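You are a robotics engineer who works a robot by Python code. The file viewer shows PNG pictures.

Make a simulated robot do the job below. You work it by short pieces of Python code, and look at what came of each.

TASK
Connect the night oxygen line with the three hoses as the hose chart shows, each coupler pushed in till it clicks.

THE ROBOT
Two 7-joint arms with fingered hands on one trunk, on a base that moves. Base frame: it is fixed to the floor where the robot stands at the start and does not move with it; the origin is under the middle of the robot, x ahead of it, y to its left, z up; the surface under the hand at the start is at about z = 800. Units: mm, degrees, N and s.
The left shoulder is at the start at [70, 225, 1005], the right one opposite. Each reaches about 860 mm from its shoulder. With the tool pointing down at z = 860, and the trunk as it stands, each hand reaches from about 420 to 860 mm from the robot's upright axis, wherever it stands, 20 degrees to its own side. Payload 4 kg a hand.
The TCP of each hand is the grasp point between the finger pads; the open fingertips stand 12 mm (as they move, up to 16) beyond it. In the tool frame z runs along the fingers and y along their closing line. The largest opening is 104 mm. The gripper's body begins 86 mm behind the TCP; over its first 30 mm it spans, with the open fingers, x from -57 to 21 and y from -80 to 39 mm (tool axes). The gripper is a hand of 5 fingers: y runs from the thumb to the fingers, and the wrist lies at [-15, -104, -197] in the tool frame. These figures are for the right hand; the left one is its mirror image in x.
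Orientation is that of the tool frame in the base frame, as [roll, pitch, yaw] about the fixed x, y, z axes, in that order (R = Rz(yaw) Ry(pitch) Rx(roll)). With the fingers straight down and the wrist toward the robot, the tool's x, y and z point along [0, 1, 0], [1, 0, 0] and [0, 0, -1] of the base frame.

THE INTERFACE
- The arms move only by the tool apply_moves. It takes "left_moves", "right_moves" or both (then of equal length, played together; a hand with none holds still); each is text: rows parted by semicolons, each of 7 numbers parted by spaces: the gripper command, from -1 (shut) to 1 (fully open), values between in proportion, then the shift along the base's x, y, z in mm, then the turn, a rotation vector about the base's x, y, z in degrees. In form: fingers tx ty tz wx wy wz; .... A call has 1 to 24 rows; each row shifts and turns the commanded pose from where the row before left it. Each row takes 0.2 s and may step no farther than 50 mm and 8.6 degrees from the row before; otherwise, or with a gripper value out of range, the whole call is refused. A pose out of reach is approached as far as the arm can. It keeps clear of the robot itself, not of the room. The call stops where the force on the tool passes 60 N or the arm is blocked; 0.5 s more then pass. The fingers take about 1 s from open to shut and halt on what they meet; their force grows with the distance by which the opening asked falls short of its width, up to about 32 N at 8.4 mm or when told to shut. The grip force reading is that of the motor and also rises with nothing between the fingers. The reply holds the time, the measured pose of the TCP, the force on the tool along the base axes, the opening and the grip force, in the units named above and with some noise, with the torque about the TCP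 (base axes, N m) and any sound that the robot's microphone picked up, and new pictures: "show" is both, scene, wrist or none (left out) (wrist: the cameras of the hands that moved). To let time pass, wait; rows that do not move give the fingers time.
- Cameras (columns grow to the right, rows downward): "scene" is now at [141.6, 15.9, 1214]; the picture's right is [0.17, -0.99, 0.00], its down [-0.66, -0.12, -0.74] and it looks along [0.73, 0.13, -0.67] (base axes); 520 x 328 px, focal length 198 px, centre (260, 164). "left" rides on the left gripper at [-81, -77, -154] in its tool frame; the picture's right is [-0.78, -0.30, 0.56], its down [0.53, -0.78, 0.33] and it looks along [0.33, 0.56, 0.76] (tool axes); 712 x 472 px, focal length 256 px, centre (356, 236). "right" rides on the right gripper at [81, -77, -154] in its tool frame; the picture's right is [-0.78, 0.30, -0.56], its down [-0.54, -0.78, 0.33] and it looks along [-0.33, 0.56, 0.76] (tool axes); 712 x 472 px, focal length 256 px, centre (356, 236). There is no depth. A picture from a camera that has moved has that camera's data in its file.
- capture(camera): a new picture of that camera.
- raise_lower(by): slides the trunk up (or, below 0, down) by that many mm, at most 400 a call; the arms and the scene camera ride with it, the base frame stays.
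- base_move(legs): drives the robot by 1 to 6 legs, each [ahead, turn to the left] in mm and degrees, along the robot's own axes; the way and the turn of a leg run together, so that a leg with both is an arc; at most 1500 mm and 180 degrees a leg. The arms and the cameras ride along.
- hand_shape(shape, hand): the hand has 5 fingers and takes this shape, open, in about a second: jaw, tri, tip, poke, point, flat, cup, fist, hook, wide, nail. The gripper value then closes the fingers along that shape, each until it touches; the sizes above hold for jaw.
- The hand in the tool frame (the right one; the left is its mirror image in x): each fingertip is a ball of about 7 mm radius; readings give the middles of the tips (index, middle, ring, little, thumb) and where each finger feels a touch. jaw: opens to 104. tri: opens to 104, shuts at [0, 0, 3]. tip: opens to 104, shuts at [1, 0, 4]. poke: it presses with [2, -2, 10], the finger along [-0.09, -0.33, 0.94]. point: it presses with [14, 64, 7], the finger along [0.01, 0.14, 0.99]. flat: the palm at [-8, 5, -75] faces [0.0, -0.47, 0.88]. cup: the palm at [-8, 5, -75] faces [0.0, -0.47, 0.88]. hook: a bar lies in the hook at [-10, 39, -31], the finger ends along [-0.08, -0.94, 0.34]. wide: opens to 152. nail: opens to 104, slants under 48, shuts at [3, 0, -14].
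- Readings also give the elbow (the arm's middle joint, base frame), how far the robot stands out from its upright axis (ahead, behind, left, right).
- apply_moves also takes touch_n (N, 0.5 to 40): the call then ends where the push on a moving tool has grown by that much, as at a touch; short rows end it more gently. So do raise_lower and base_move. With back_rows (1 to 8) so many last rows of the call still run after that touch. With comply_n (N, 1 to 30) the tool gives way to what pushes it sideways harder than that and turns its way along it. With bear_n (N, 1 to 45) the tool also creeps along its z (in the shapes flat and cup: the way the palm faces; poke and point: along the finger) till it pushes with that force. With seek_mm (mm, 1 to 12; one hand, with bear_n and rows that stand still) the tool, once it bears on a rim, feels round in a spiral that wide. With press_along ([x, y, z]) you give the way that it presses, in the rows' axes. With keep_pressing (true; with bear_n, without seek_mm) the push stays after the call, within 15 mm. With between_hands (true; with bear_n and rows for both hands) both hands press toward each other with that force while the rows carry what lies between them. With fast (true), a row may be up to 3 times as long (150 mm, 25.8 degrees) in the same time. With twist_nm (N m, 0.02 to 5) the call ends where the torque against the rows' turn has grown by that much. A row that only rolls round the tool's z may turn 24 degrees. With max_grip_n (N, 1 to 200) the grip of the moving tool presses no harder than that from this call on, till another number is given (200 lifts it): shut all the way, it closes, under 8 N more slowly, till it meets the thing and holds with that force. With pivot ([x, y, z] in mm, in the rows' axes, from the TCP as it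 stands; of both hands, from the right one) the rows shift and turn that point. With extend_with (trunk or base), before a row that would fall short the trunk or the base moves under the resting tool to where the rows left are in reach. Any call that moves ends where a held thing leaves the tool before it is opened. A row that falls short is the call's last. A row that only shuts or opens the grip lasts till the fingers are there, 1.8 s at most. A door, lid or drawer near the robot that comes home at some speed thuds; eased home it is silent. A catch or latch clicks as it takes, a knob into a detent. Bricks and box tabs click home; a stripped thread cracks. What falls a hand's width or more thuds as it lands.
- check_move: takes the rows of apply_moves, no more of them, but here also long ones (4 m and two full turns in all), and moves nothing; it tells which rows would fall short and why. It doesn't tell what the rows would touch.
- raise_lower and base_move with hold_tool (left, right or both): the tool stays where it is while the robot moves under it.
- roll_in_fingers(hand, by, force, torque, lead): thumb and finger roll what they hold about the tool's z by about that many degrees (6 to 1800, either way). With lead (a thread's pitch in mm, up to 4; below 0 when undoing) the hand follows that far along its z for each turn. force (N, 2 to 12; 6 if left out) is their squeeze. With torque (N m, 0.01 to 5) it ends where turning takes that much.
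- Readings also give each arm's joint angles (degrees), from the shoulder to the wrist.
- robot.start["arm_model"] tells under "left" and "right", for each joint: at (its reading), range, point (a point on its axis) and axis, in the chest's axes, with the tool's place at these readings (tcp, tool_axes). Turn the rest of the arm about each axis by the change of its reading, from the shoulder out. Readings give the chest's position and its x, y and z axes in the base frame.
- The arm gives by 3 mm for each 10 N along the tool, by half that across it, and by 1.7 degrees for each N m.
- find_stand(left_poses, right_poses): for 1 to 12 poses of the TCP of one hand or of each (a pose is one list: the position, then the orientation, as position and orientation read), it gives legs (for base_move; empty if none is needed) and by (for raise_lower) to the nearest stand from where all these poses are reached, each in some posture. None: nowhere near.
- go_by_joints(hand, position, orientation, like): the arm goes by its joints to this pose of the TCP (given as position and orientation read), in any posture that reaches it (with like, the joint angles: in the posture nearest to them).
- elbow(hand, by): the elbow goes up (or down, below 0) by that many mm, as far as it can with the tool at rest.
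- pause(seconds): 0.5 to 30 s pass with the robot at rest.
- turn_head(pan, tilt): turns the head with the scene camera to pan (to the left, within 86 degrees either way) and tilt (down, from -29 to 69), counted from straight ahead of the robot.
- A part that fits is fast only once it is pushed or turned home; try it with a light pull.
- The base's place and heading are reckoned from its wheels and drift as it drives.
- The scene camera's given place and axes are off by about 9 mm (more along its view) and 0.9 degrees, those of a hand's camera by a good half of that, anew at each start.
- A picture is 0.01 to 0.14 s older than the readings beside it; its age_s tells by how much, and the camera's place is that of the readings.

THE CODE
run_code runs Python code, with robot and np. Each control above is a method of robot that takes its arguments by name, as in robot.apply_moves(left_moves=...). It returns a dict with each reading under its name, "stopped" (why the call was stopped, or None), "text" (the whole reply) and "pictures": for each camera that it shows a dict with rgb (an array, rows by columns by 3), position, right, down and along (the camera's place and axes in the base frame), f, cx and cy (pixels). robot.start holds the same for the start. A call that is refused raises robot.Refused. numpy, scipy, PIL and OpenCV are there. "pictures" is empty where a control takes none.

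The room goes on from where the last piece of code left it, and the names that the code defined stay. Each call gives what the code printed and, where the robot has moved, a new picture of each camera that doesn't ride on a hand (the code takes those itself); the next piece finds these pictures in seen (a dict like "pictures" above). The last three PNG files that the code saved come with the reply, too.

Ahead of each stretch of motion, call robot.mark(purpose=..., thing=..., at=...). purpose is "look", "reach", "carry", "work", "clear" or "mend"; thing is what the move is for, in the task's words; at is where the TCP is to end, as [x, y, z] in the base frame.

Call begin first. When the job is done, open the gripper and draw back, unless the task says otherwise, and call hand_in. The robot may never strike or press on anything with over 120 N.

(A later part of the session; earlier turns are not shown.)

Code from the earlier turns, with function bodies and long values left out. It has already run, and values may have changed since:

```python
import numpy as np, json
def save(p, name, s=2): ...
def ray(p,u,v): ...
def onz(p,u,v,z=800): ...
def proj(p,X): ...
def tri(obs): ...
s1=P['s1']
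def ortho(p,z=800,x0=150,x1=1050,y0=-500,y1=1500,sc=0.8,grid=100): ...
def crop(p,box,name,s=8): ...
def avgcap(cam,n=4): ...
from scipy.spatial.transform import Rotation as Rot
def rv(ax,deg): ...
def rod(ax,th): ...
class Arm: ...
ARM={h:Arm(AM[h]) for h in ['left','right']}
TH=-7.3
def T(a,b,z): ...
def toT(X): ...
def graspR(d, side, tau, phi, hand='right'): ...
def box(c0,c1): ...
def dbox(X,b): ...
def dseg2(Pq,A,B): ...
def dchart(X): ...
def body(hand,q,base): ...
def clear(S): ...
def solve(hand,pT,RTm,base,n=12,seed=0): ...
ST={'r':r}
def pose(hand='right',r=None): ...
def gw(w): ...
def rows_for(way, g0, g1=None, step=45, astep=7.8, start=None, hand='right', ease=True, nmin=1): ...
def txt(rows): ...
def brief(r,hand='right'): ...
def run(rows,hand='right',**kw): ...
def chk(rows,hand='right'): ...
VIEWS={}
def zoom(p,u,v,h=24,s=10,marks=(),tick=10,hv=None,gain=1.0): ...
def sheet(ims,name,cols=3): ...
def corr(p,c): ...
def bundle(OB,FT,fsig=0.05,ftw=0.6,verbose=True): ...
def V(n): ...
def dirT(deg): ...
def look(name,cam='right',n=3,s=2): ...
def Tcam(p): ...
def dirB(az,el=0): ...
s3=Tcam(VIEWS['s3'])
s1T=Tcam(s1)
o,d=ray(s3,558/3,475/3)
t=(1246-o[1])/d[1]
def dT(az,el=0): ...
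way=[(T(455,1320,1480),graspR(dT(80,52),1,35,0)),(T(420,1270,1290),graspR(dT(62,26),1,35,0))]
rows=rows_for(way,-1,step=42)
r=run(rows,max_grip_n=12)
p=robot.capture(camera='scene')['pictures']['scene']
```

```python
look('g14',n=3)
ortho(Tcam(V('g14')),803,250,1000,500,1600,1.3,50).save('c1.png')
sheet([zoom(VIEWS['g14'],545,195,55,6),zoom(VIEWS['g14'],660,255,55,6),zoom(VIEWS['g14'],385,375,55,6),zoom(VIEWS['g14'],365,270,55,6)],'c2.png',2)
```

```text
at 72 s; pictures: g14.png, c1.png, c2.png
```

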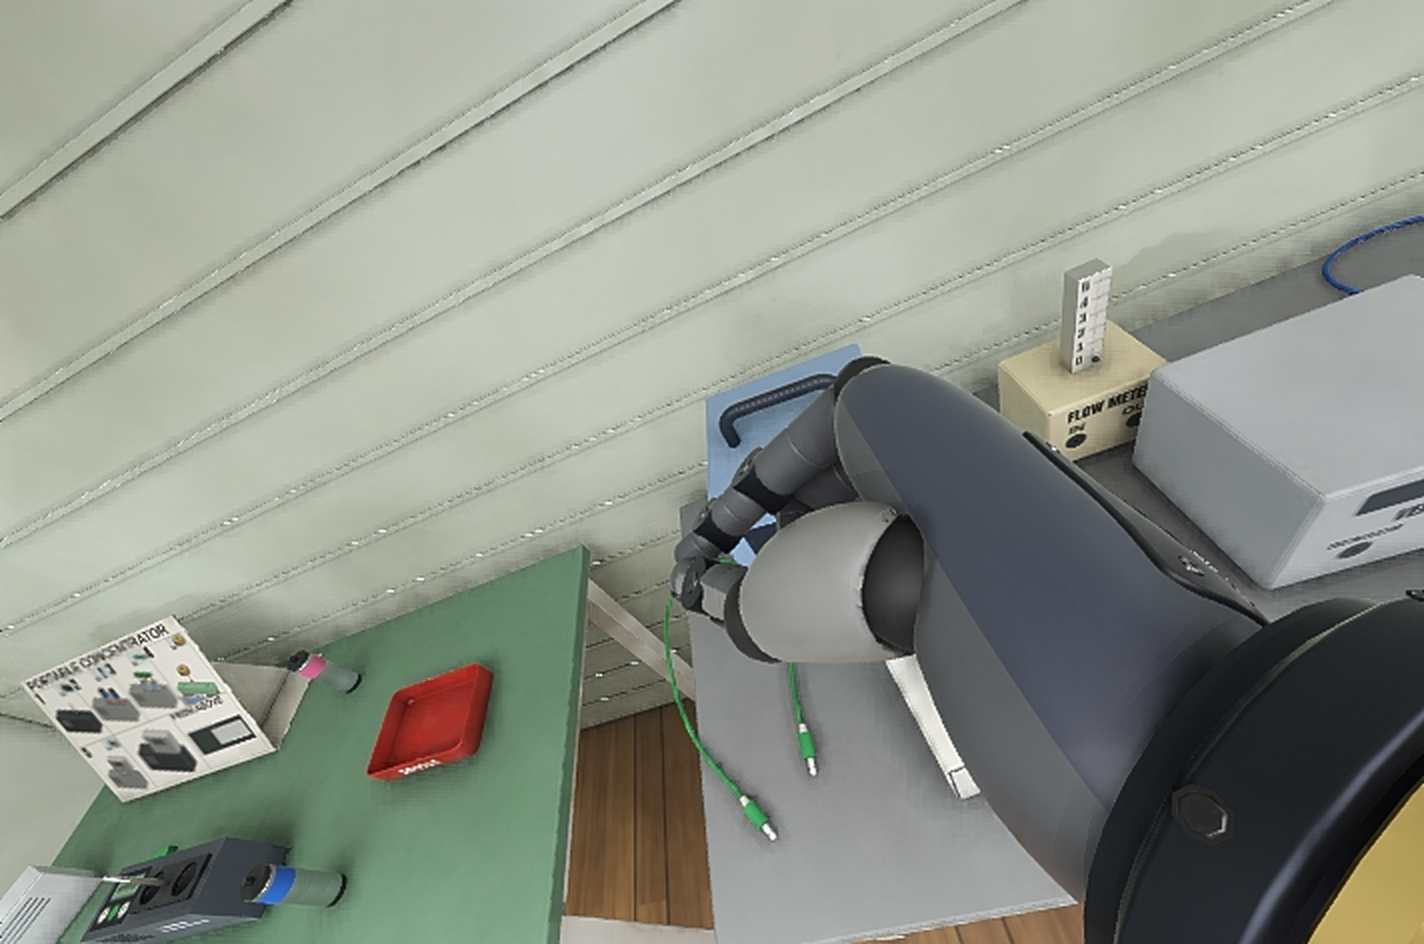

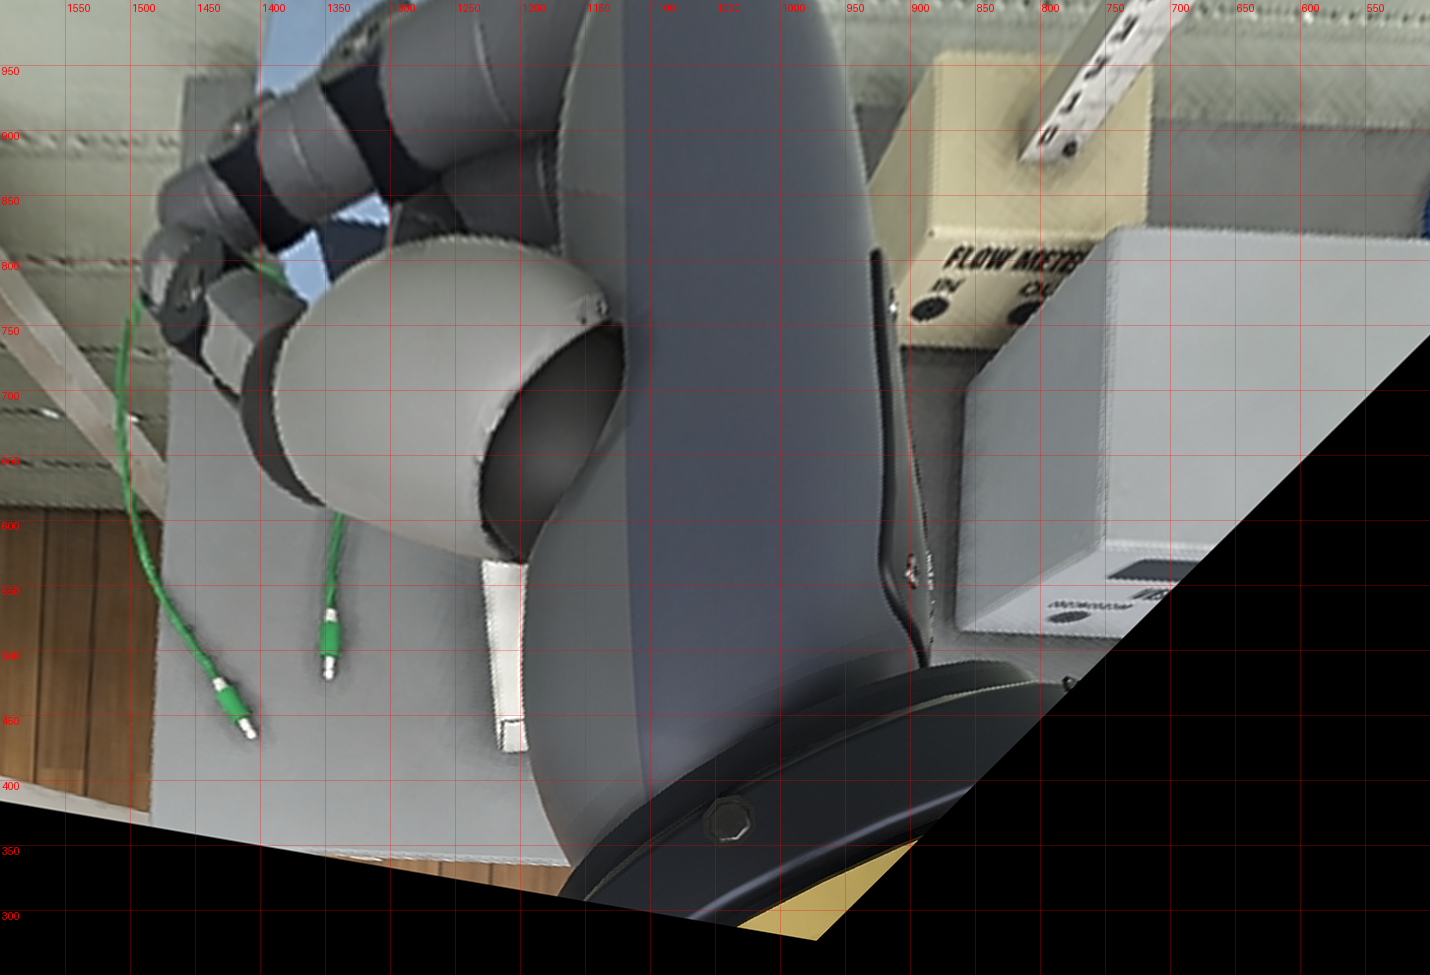

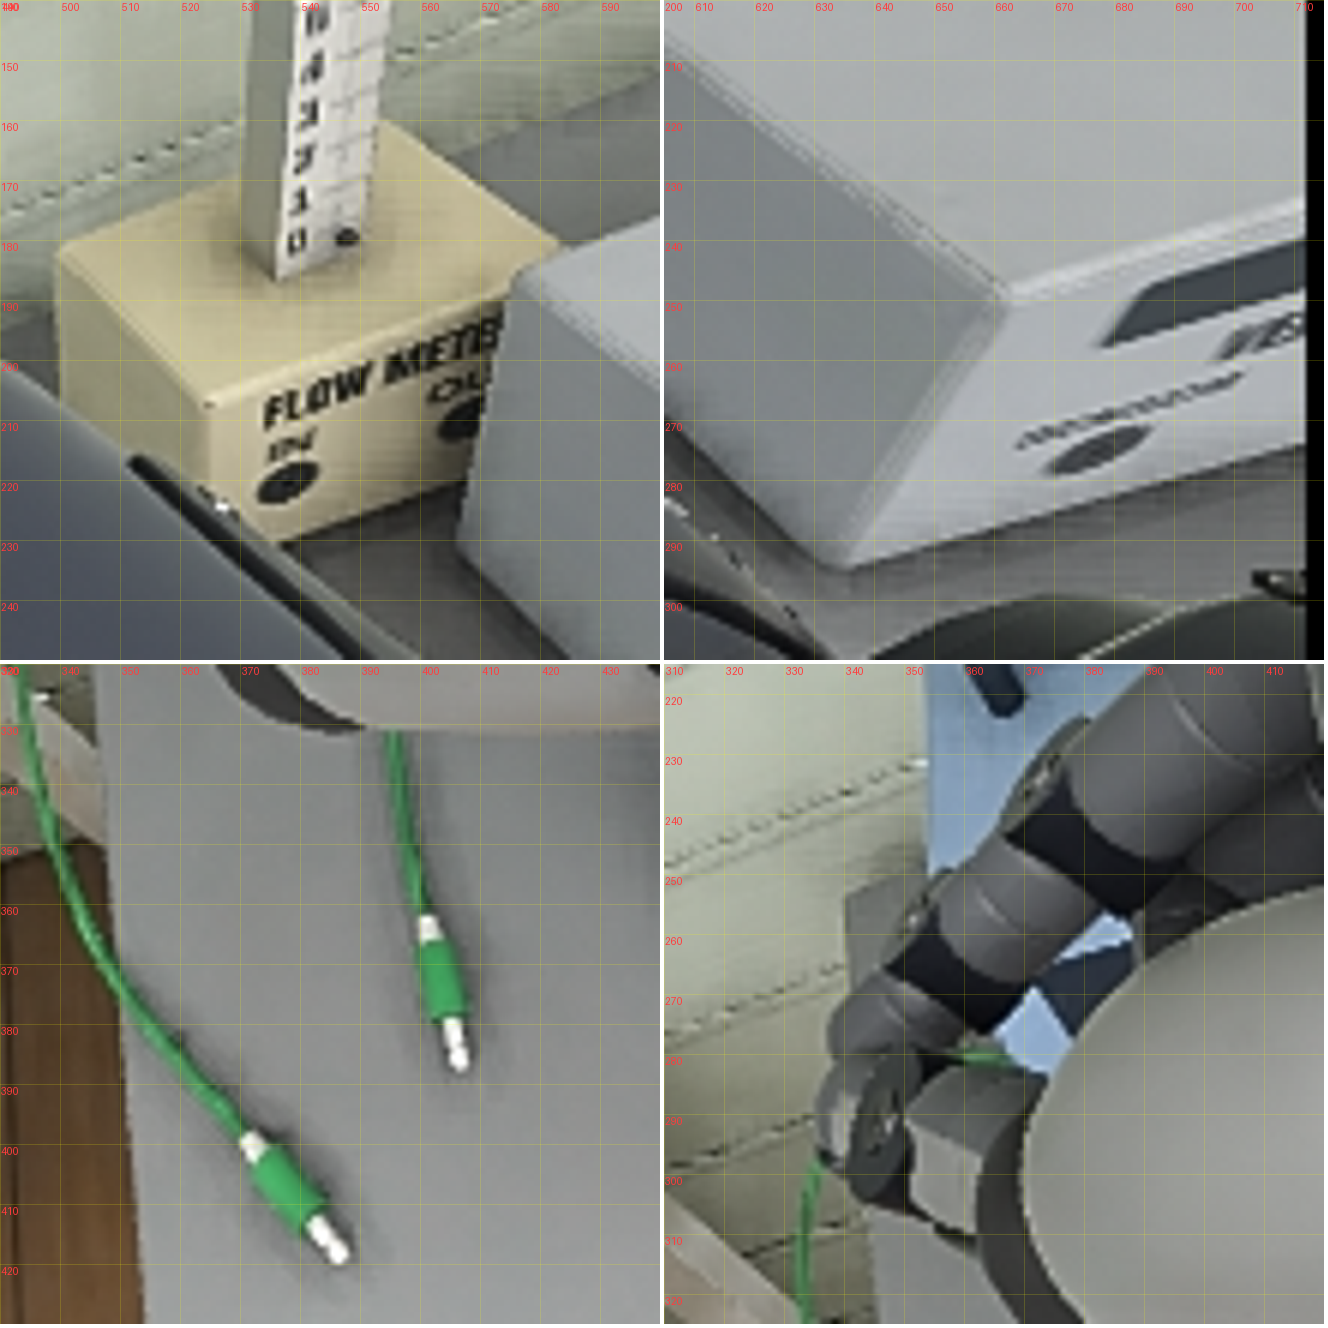

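```python
g=Tcam(V('g14'))
pts={}
for n,(u,v) in dict(ventBL=(566,232),ventFL=(634,295),ventF2=(711,274),fm1=(537,230.5),fm2=(567,220.5),back1=(568,165),back2=(655,131),cornerBL=(340.3,253.5),left1=(347,335),left2=(354,429),front1=(410,470),front2=(535,452),humFL=(480,399)).items():
    pts[n]=onz(g,u,v,800.5); print(n,pts[n])
def onplane(p,u,v,P0,n):
    o,d=ray(p,u,v); n=np.array(n,float); return o+d*((np.array(P0)-o)@n)/(d@n)
e=pts['fm2']-pts['fm1']; nf=np.array([e[1],-e[0],0])
for n,(u,v) in dict(IN=(538,220.3),OUT=(567.5,209.5),TL=(524,207),TR=(583.5,180.5)).items(): print(n,onplane(g,u,v,pts['fm1'],nf))
e=pts['ventF2']-pts['ventFL']; nv=np.array([e[1],-e[0],0])
for n,(u,v) in dict(port=(677.5,275),TL=(662,250)).items(): print('vent',n,onplane(g,u,v,pts['ventFL'],nv))
print(g['position'])
```

```text
ventBL [701.5 857.  800.5]
ventFL [516.5 861.6 800.5]
ventF2 [510.4 736.1 800.5]
fm1 [736.1 904.8 800.5]
fm2 [731.7 833.1 800.5]
back1 [911.  701.9 800.5]
back2 [901.8 476.9 800.5]
cornerBL [ 944.4 1457.2  800.5]
left1 [ 642.  1472.1  800.5]
left2 [ 433.4 1484.   800.5]
front1 [ 349.7 1382.7  800.5]
front2 [ 334.8 1167.5  800.5]
humFL [ 423.7 1214.4  800.5]
IN [736.1 904.9 840.3]
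OUT [732.  837.6 843.1]
TL [738.2 940.3 906.5]
TR [730.6 815.8 923.5]
vent port [513.7 802.9 838.3]
vent TL [516.7 864.9 951. ]
[ 310.7 1220.2 1425.9]
at 72 s; pictures: none, as the robot has not moved
```

```python
TH=-10.0; RT=rv([0,0,1],TH); aT=RT[:,0]; bT=RT[:,1]
robot.mark(purpose="mend", thing="green hose coupler", at=list(T(390,1443,830)))
r=robot.hand_shape(shape='nail',hand='right'); ST['r']=r; print(r['right_fingertips'],r['right_width'])
r=robot.base_move(legs=[[300,0]]); ST['r']=r; brief(r); print(r['robot x, y, heading'],toT(r['chest position']))
p=r['pictures']['scene']; p['cam']='scene'; VIEWS['s6']=p; save(p,'s6.png',3)
look('g15',n=2)
```

```text
[[0.3, 52.0, 4.4], [-7.8, -3.2, -47.6], [-25.3, -6.4, -58.4], [-36.8, -7.1, -65.2], [-0.4, -55.6, 3.3]] 94.5
t 75.5 stop None | T [ 356.9 1582.8 1290.4] ori [179.8, -61.2, 54.5] F [0.7, -0.7, 0.7] w 96.7 gf 0.2 q [36.7, 11.4, -9.8, 109.6, -50.2, -107.3, 111.0] elb [ 256.2 1278.6 1134.4]
[149.1, 987.5, 81.1] [ -26.   990.2 1383.2]
at 78 s; pictures: scene, s6.png, g15.png
```

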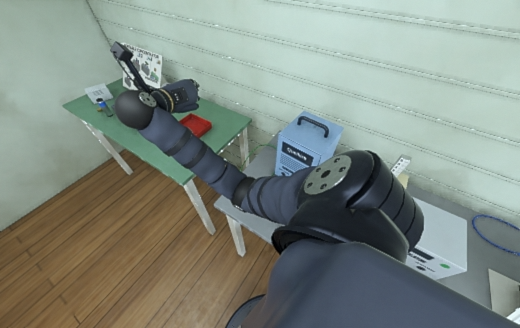

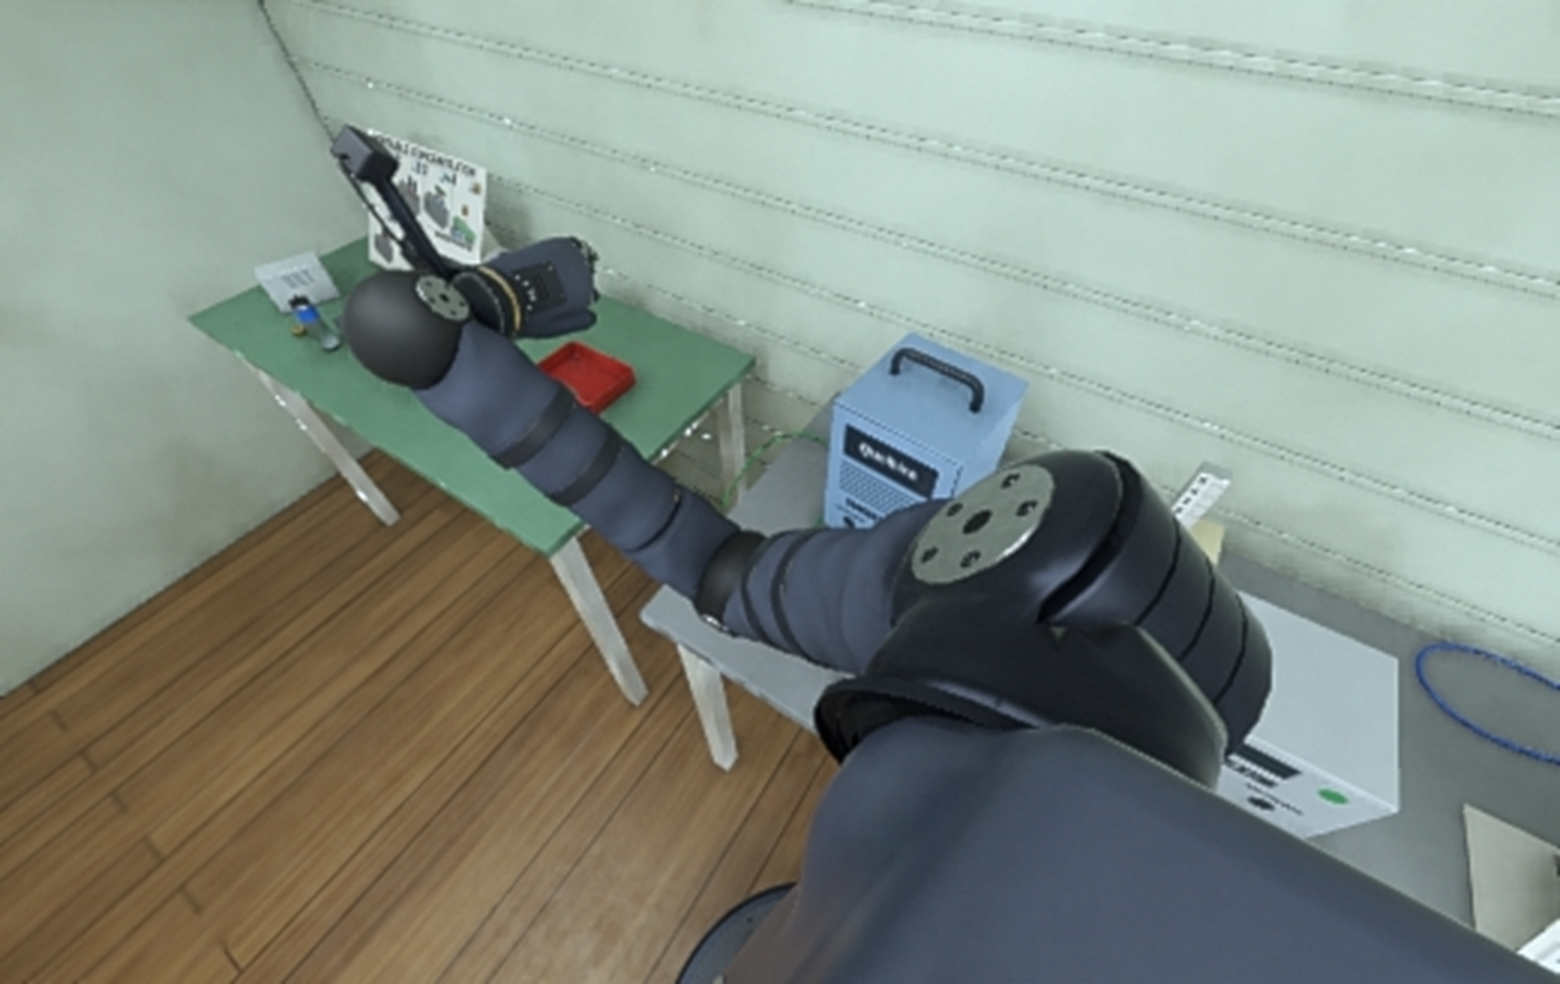

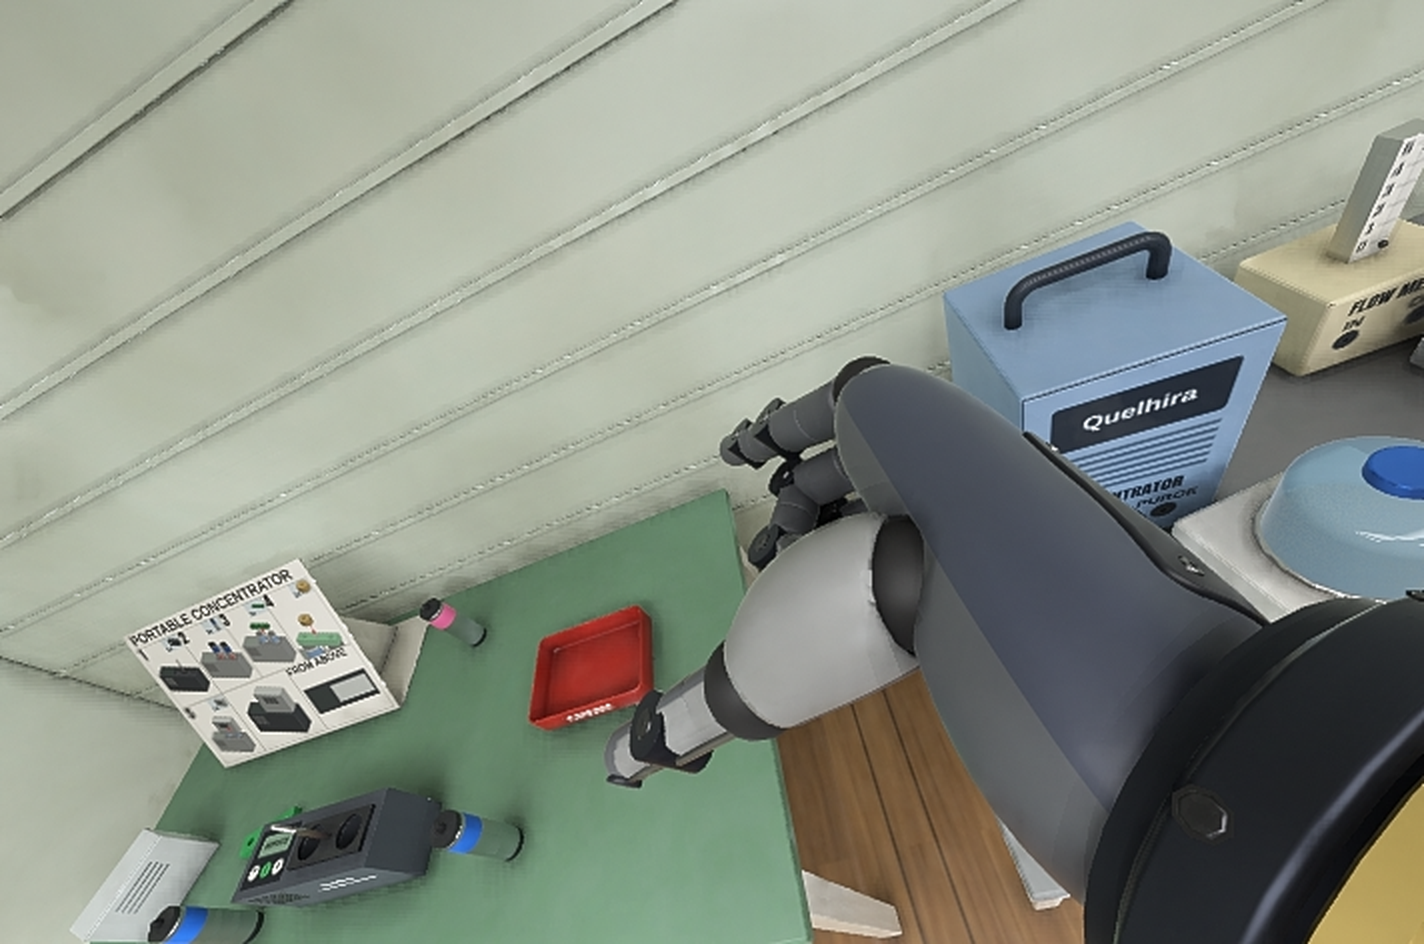

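```python
g15=Tcam(V('g15')); g14=Tcam(V('g14')); s6=Tcam(VIEWS['s6']); s5=Tcam(VIEWS['s5'])
print('conc BL top',tri([(g15,946/2,294/2),(g14,707/2,397/2)]))
print('conc BR top',tri([(g15,1133/2,222/2),(g14,858/2,345/2)]))
print('conc FL top',tri([(g15,1023/2,397/2),(s6,833/3,402/3),(s5,664/3,330/3)]))
print('conc FR top',tri([(g15,1287/2,318/2),(s6,964/3,461/3),(s5,762/3,379/3)]))
print('IN',tri([(g15,1346/2,340/2),(g14,538,220.3)]))
print('tube top',tri([(g15,1398/2,138/2),(g14,1081/2,279/2)]))
print('fm BLtop',tri([(g15,1237/2,264/2),(g14,500,181)]))
print('fm FL bottom',onz(g15,1298/2,377/2,800.5),onz(g15,1410/2,341/2,800.5))
print('cap',tri([(g15,1405/2,465/2),(s5,716/3,466/3)]))
print('hum BL top',onz(g15,1173/2,519/2,913))
for n,(u,v) in dict(At=(386.5,418.5),Ar=(371.3,399),Bt=(406.5,386.5),Br=(401,362.5)).items(): print(n,onz(g14,u,v,808))
```

```text
conc BL top (array([ 772.2, 1338.8, 1065.9]), [array([-0.1, -0.4]), array([0.1, 0.3])])
conc BR top (array([ 757.6, 1152. , 1062.3]), [array([0.2, 0.7]), array([-0.3, -0.6])])
conc FL top (array([ 584.1, 1354.3, 1058.5]), [array([0.3, 2.1]), array([ 0.7, -0.4]), array([-0.2, -0.3])])
conc FR top (array([ 568.8, 1166.9, 1060.3]), [array([-1.4, -0.9]), array([0.4, 0.9]), array([-0.5, -0.3])])
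IN (array([693.3, 938.5, 840.5]), [array([0.2, 0.2]), array([-0.1, -0.2])])
tube top (array([ 753.6,  911.2, 1031.1]), [array([0.4, 1.3]), array([-0.4, -1.1])])
fm BLtop (array([820.9, 966.4, 895.2]), [array([0.1, 0.3]), array([-0.1, -0.3])])
fm FL bottom [696.5 971.7 800.5] [692.  861.4 800.5]
cap (array([ 455.9, 1161.7,  992. ]), [array([1.1, 1.9]), array([ 0.4, -0.6])])
hum BL top [ 513.2 1258.2  913. ]
At [ 367.1 1424.4  808. ]
Ar [ 408.  1452.1  808. ]
Bt [ 415.1 1368.1  808. ]
Br [ 465.1 1368.4  808. ]
at 78 s; pictures: none, as the robot has not moved
```

```python
OBS=dict(vent=box([468,640,800],[662,890,952]),hum=box([366,1078,800],[530,1250,915]),bottle=box([405,1110,900],[505,1212,975]),cap=box([438,1144,900],[474,1180,1000]),
 conc=box([570,1152,800],[772,1355,1065]),handle=box([660,1190,1060],[682,1320,1115]),flow=box([692,835,800],[822,972,900]),tube=box([745,897,900],[775,925,1040]),wall=box([895,-2000,0],[1000,3000,3000]),table=box([283,-310,770],[877,1503,800]))
def basenow(r=None):
    r=r or ST['r']; c=toT(r['chest position']); return (c[0],c[1],r['robot x, y, heading'][2]-TH,c[2])
def simrows(rows,hand='right',base=None,q=None,start=None,every=3,quiet=False):
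    base=base or basenow(); q=np.array(ST['r'][hand+'_joint angles'] if q is None else q,float)
    p,Rm=start or pose(hand); Rb=rv([0,0,1],base[2]); worst=(1e9,)
    for i,rw in enumerate(rows):
        p=p+rw[1:4]; Rm=Rot.from_rotvec(np.radians(rw[4:7])).as_matrix()@Rm
        q,e=ARM[hand].ik(Rb.T@(toT(p)-[base[0],base[1],base[3]]),Rb.T@RT.T@Rm,q,30)
        S,pts=body(hand,q,base); c=clear(S); k=min(c,key=c.get)
        if c[k]<worst[0]: worst=(round(c[k]),k,i)
        if not quiet and (i%every==every-1 or i==len(rows)-1): print(i,toT(p),'q',np.round(q),'err %.3f'%e,'elb',np.round(pts[3]),k,round(c[k]))
    print('worst',worst); return q,(p,Rm)
RA=graspR(dT(-146),1,15,0)
way=[(T(385,1490,1060),graspR(dT(140,8),1,25,0)),(T(388,1440,900),RA)]
rows=rows_for(way,1,gw(26))
chk(rows); q,e=simrows(rows)
rows2=rows_for([(T(388,1440,800),RA)],gw(26),start=e); q,e=simrows(rows2,q=q,start=e)
```

```text
21 rows: every row is in reach
right fingertips at the last pose, as now bent (base frame): [[609.0, 1404.0, 896.0], [653.0, 1358.0, 942.0], [671.0, 1363.0, 945.0], [683.0, 1366.0, 949.0], [656.0, 1300.0, 896.0]]
2 [ 366.4 1555.8 1227.4] q [ 21.  18.  -2. 122. -31. -97. 102.] err 0.000 elb [ 297. 1197. 1097.] bottle 111
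5 [ 375.7 1527.  1158. ] q [  3.  27.   9. 127.  -5. -82.  91.] err 0.000 elb [ 351. 1103. 1093.] bottle 78
8 [ 382.4 1502.3 1094.5] q [-10.  38.  16. 121.  22. -65.  75.] err 0.000 elb [ 407. 1041. 1129.] cap 112
11 [ 386.3 1482.2 1037.1] q [-18.  50.  15. 110.  47. -48.  50.] err 0.000 elb [ 454. 1022. 1179.] conc 124
14 [ 388.7 1464.6  984.3] q [-19.  60.   3.  98.  77. -34.  11.] err 0.000 elb [ 486. 1037. 1224.] conc 83
17 [ 389.3 1449.7  936.4] q [ -8.  58.  -6.  85.  95. -45. -29.] err 0.000 elb [ 475. 1066. 1204.] conc 44
20 [ 388. 1440.  900.] q [  3.  54. -13.  74.  96. -57. -51.] err 0.000 elb [ 460. 1098. 1186.] conc 34
worst (34, 'conc', 20)
2 [ 388.  1440.   817.7] q [  9.  44. -16.  56.  95. -56. -65.] err 0.000 elb [ 421. 1126. 1148.] conc 32
3 [ 388. 1440.  800.] q [ 11.  42. -16.  50.  96. -56. -69.] err 0.000 elb [ 411. 1136. 1141.] conc 33
worst (30, 'conc', 0)
at 80 s; pictures: scene
```

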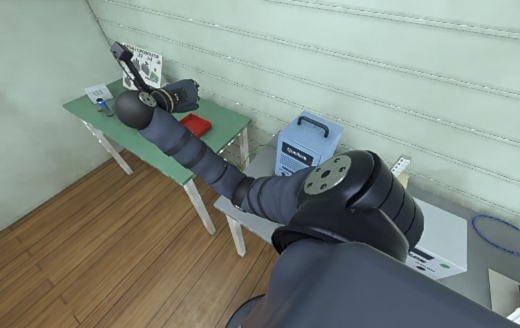

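```python
way=[(T(383,1490,1060),graspR(dT(140,8),1,25,0)),(T(384,1438,885),RA)]
rows=rows_for(way,1,gw(26))
robot.mark(purpose="reach", thing="green hose coupler", at=list(T(390,1440,805)))
r=run(rows); print(r['right_fingertips'])
p=look('g16')
ortho(Tcam(V('g16')),808,300,560,1280,1560,4,20).save('c1.png')
S,pts=body('right',r['right_joint angles'],basenow()); print({k:round(v) for k,v in clear(S).items()})
```

```text
t 86.0 stop None | T [ 383.6 1441.9  882. ] ori [179.8, -14.9, -156.0] F [0.1, -0.1, -1.2] w 25.9 gf 0.1 q [2.0, 49.2, -8.5, 72.3, 91.7, -58.8, -52.7] elb [ 444.4 1102.  1165.9]
   >> right joints allow a turn about the tool's z of: [150.0, -70.0]
[[2.2, 19.1, -13.8], [-8.6, -4.5, -47.8], [-25.4, -6.7, -55.8], [-36.8, -9.3, -61.2], [1.7, -21.3, -14.7]]
{'vent': 248, 'hum': 144, 'bottle': 99, 'cap': 84, 'conc': 34, 'handle': 128, 'flow': 333, 'tube': 317, 'wall': 353, 'chart': 588}
at 86 s; pictures: scene, g16.png, c1.png
```

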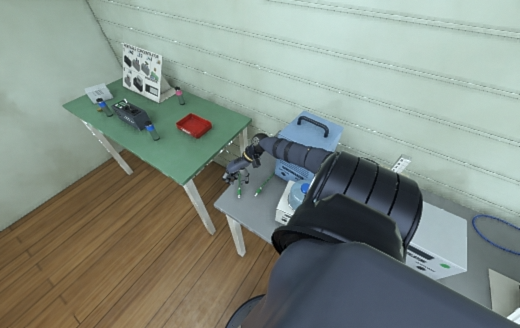

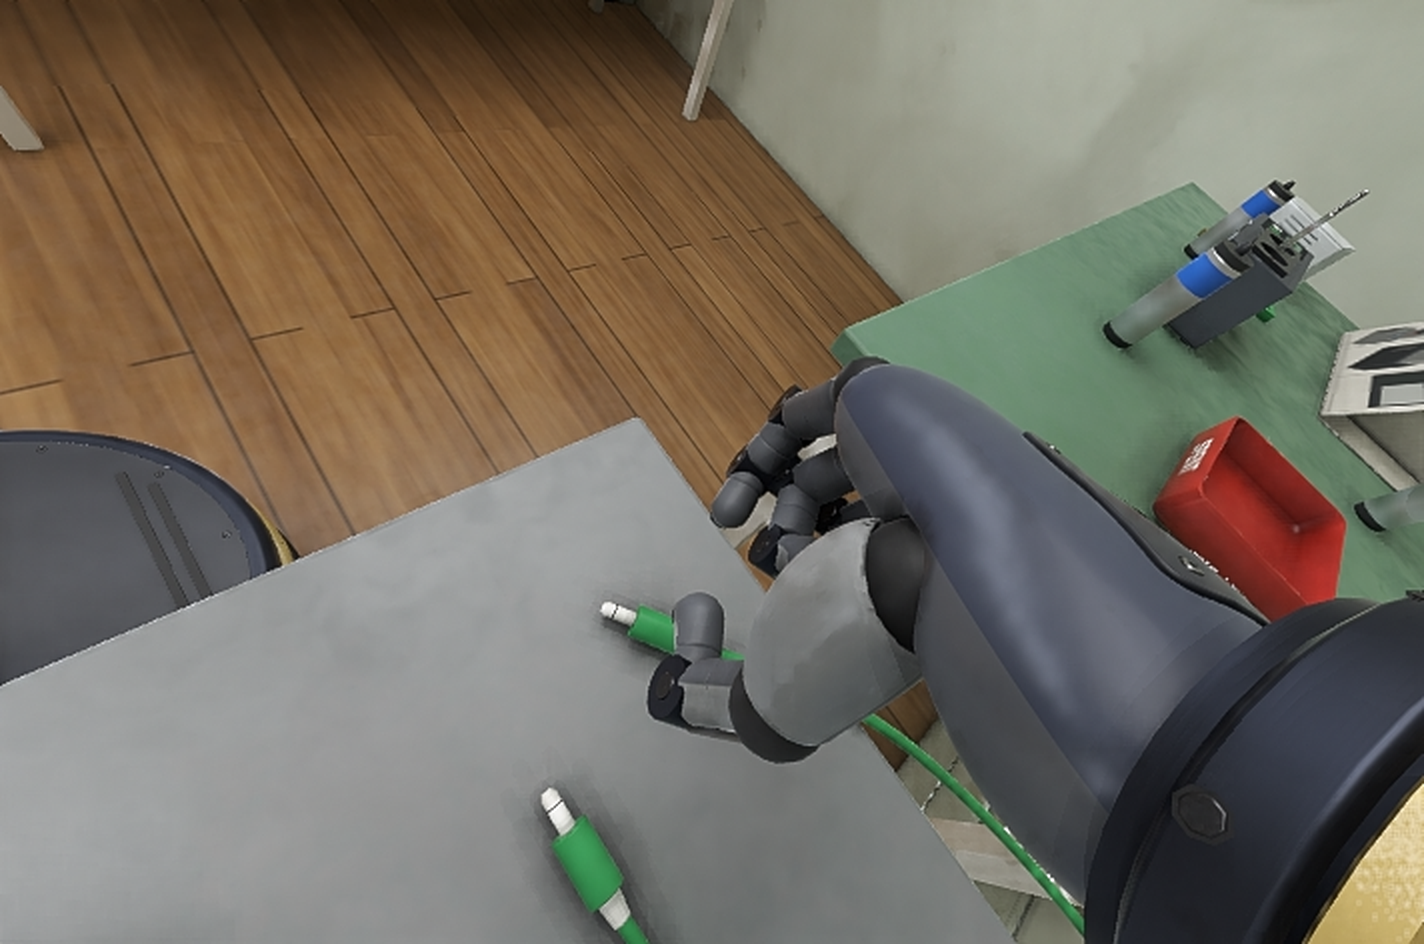

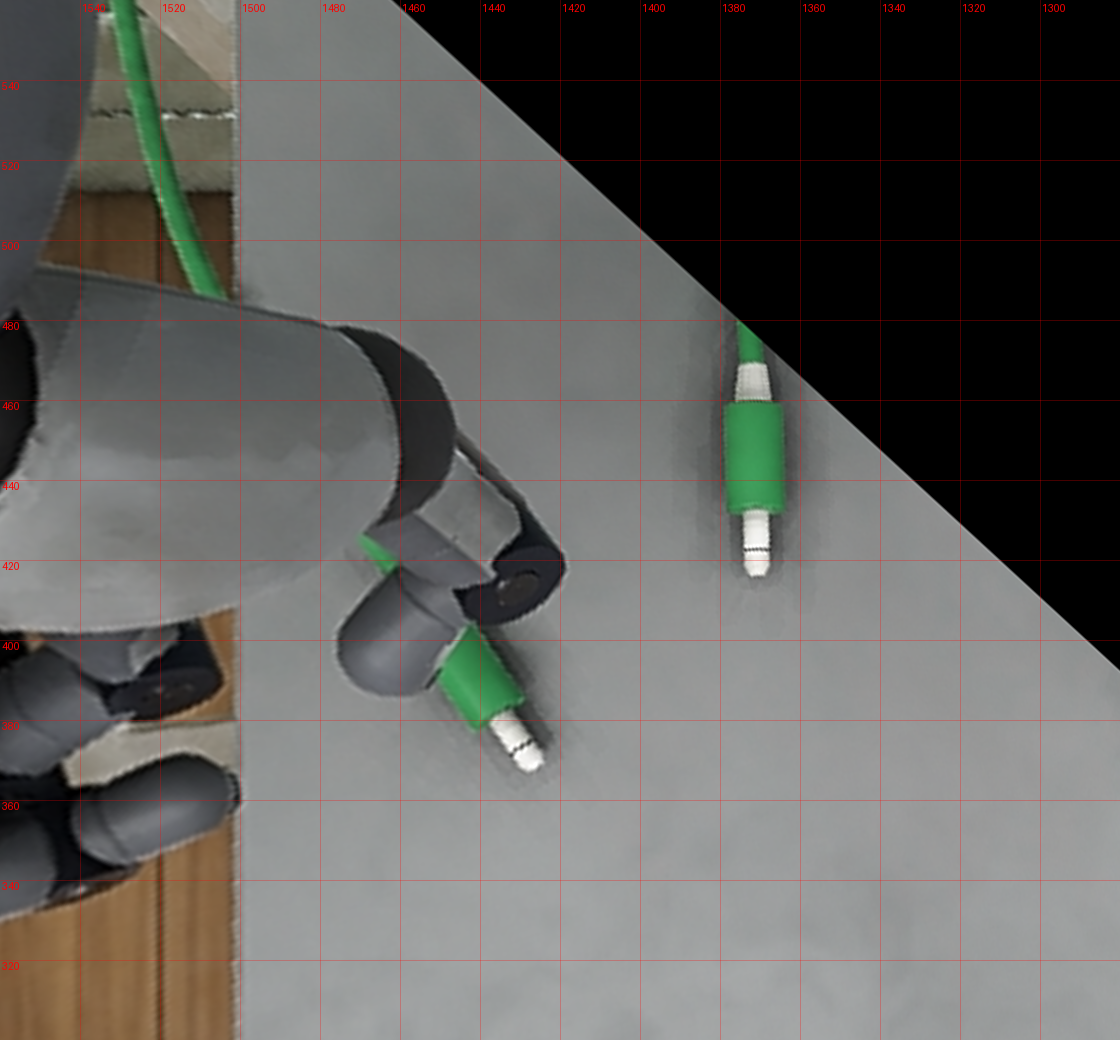

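```python
PINN=np.array([2.3,-1.0,-14.2])
RA=graspR(dT(-146.3),1,15,0)
tgt=T(394,1443.8,808)-RA@PINN
robot.mark(purpose="reach", thing="green hose coupler", at=list(tgt))
r=run(rows_for([(tgt+[0,0,30],RA),(tgt+[0,0,7],RA)],gw(26),step=24))
if not r['stopped']:
    r=run(rows_for([(tgt+[0,0,-5],RA)],gw(26),step=2,ease=False),touch_n=3.0)
print(r['right_fingertips'], r.get('right_touch'))
pp,RR=pose(); print([toT(pp+RR@np.array(f)) for f in r['right_fingertips']])
p=look('g17')
ortho(Tcam(V('g17')),808,340,450,1390,1500,9,10).save('c1.png')
```

```text
t 87.5 stop None | T [ 393.3 1442.6  802.4] ori [179.8, -14.9, -156.0] F [0.3, 0.5, 0.3] w 26.3 gf 0.0 q [10.3, 40.1, -10.6, 50.4, 91.8, -58.8, -69.7] elb [ 405.6 1135.1 1137.5]
   >> right joints allow a turn about the tool's z of: [180.0, -20.0]
t 89.4 stop stopped in row 7 (right hand): the force on the tool changed by as much as was asked; the commanded pose now lies on the row's line, as far along as the tool got | T [ 392.6 1444.2  792.6] ori [-179.7, -15.0, -156.5] F [-0.8, -1.2, 2.7] w 25.6 gf 0.0 q [11.7, 39.0, -11.0, 47.5, 91.3, -58.5, -71.1] elb [ 401.3 1144.5 1134.3]
   >> right joints allow a turn about the tool's z of: [170.0, -20.0] | stopped in row 7 (right hand): the force on the tool changed by as much as was asked; the commanded pose now lies on the row's line, as far along as the tool got
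[[2.5, 20.3, -14.8], [-8.8, -3.9, -47.6], [-25.0, -7.5, -54.9], [-35.1, -8.7, -61.5], [3.2, -20.1, -14.3]] [None, None, None, None, [-1.5, -22.6, -7.1]]
[array([ 382.5, 1462. ,  807.4]), array([ 412. , 1452.7,  836.3]), array([ 428.6, 1459.4,  839.2]), array([ 438.8, 1464.7,  843. ]), array([ 404.2, 1427.9,  807.3])]
at 89 s; pictures: scene, g17.png, c1.png
```

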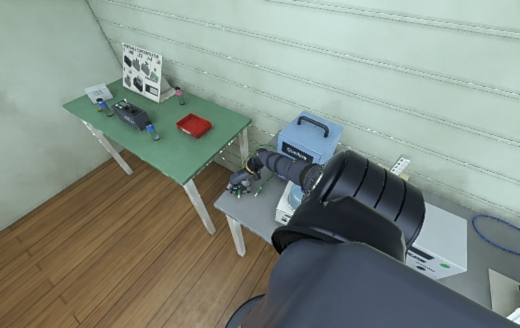

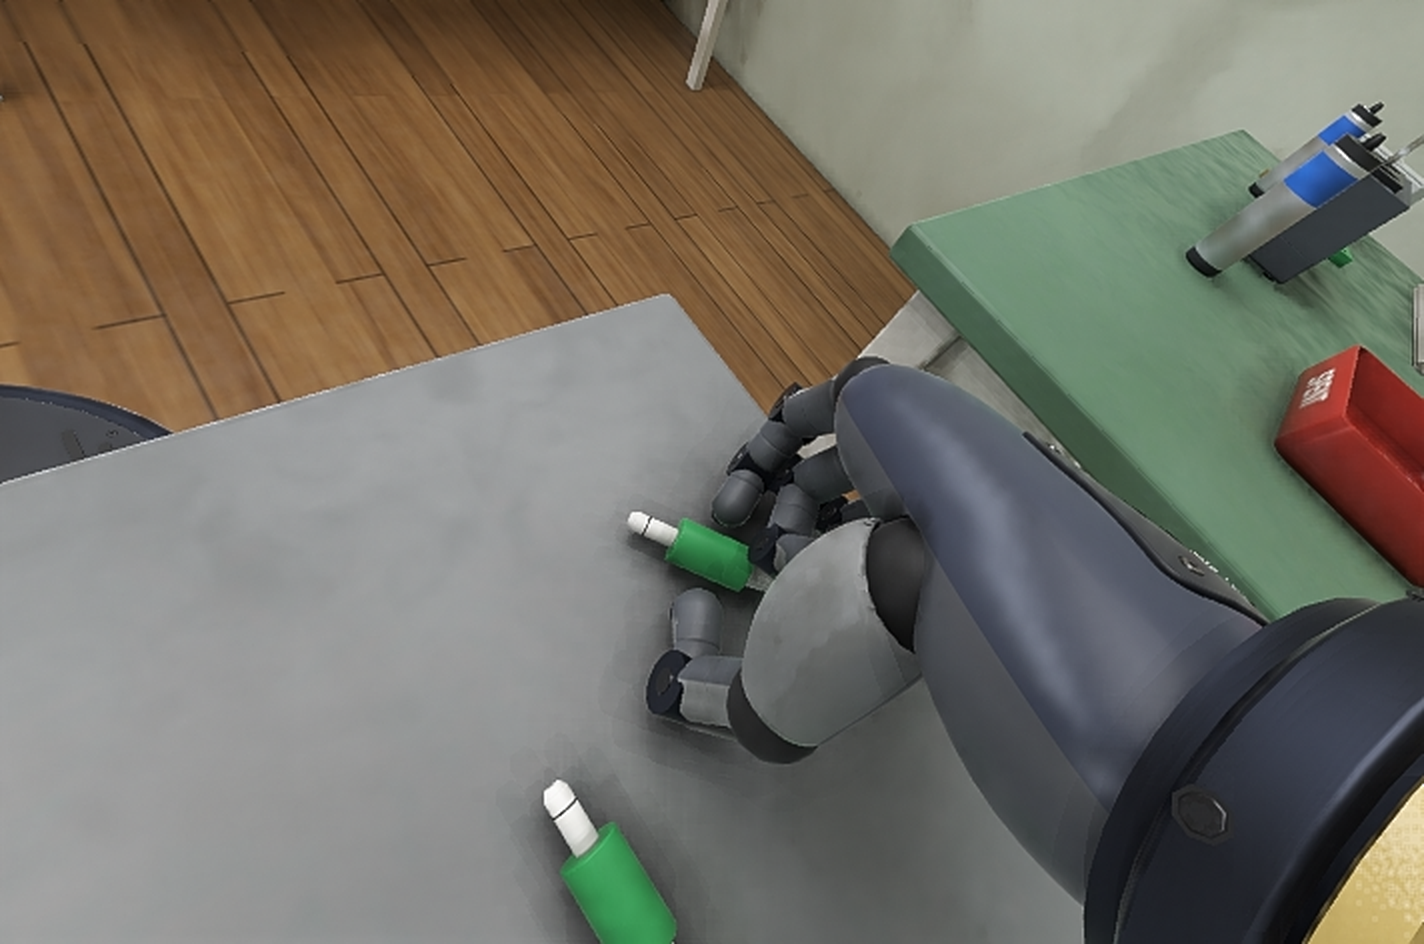

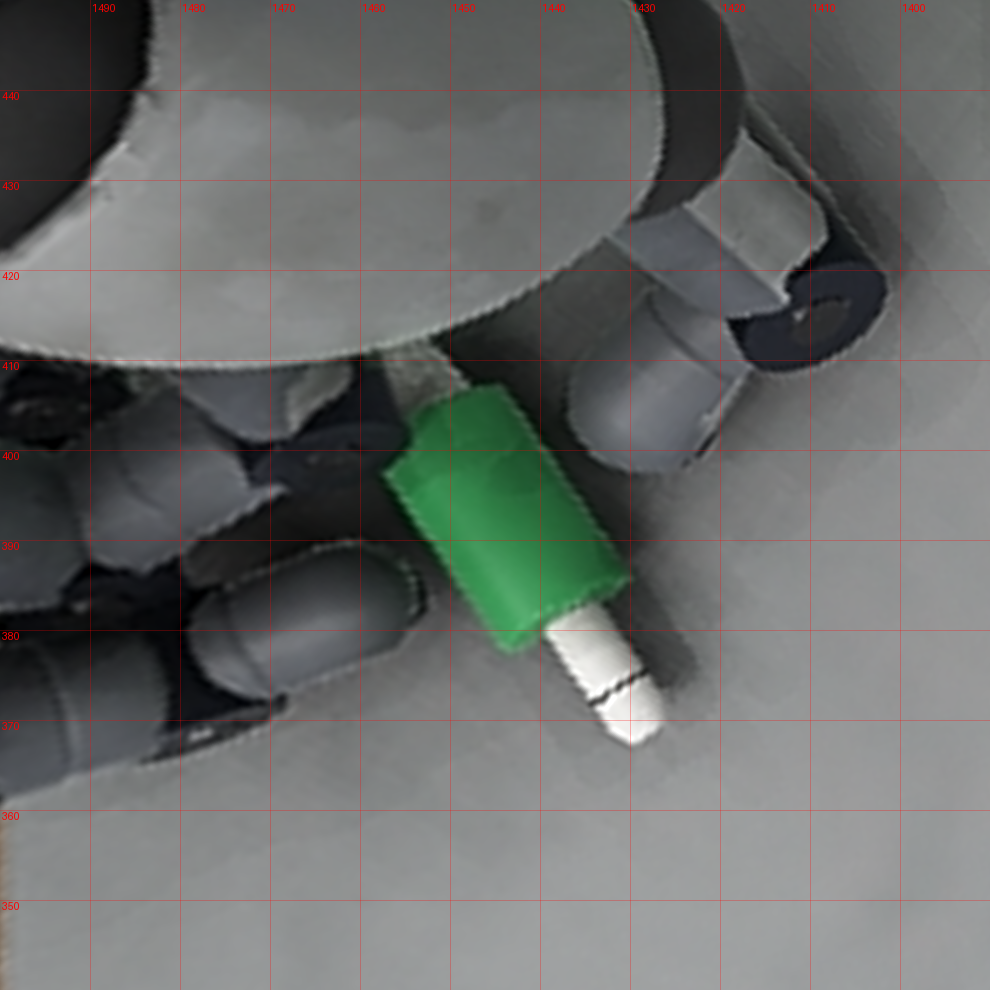

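```python
r=run([np.r_[-1,0,0,0,0,0,0]]*3,max_grip_n=12,bear_n=3,press_along=[0,0,-1])
print(r['right_fingertips'], r.get('right_touch'))
p=look('g18',n=1); sheet([zoom(VIEWS[n],355,278,45,8,gain=1.2,hv=35) for n in ['g17','g18']],'c1.png',2)
```

```text
t 90.9 stop None | T [ 392.8 1444.2  792.3] ori [180.0, -14.9, -156.4] F [-0.9, -1.1, 2.8] w 9.2 gf 8.4 q [11.8, 38.9, -10.9, 47.2, 91.4, -58.5, -71.4] elb [ 400.1 1145.5 1134.3]
   >> right joints allow a turn about the tool's z of: [170.0, -20.0]
[[3.9, 10.9, -14.0], [-9.4, -3.5, -53.2], [-25.2, -6.6, -60.3], [-35.5, -8.3, -65.8], [3.0, -14.4, -15.1]] [[1.2, 8.3, -12.2], None, None, None, [3.6, -8.0, -15.5]]
at 91 s; pictures: scene, g18.png, c1.png
```

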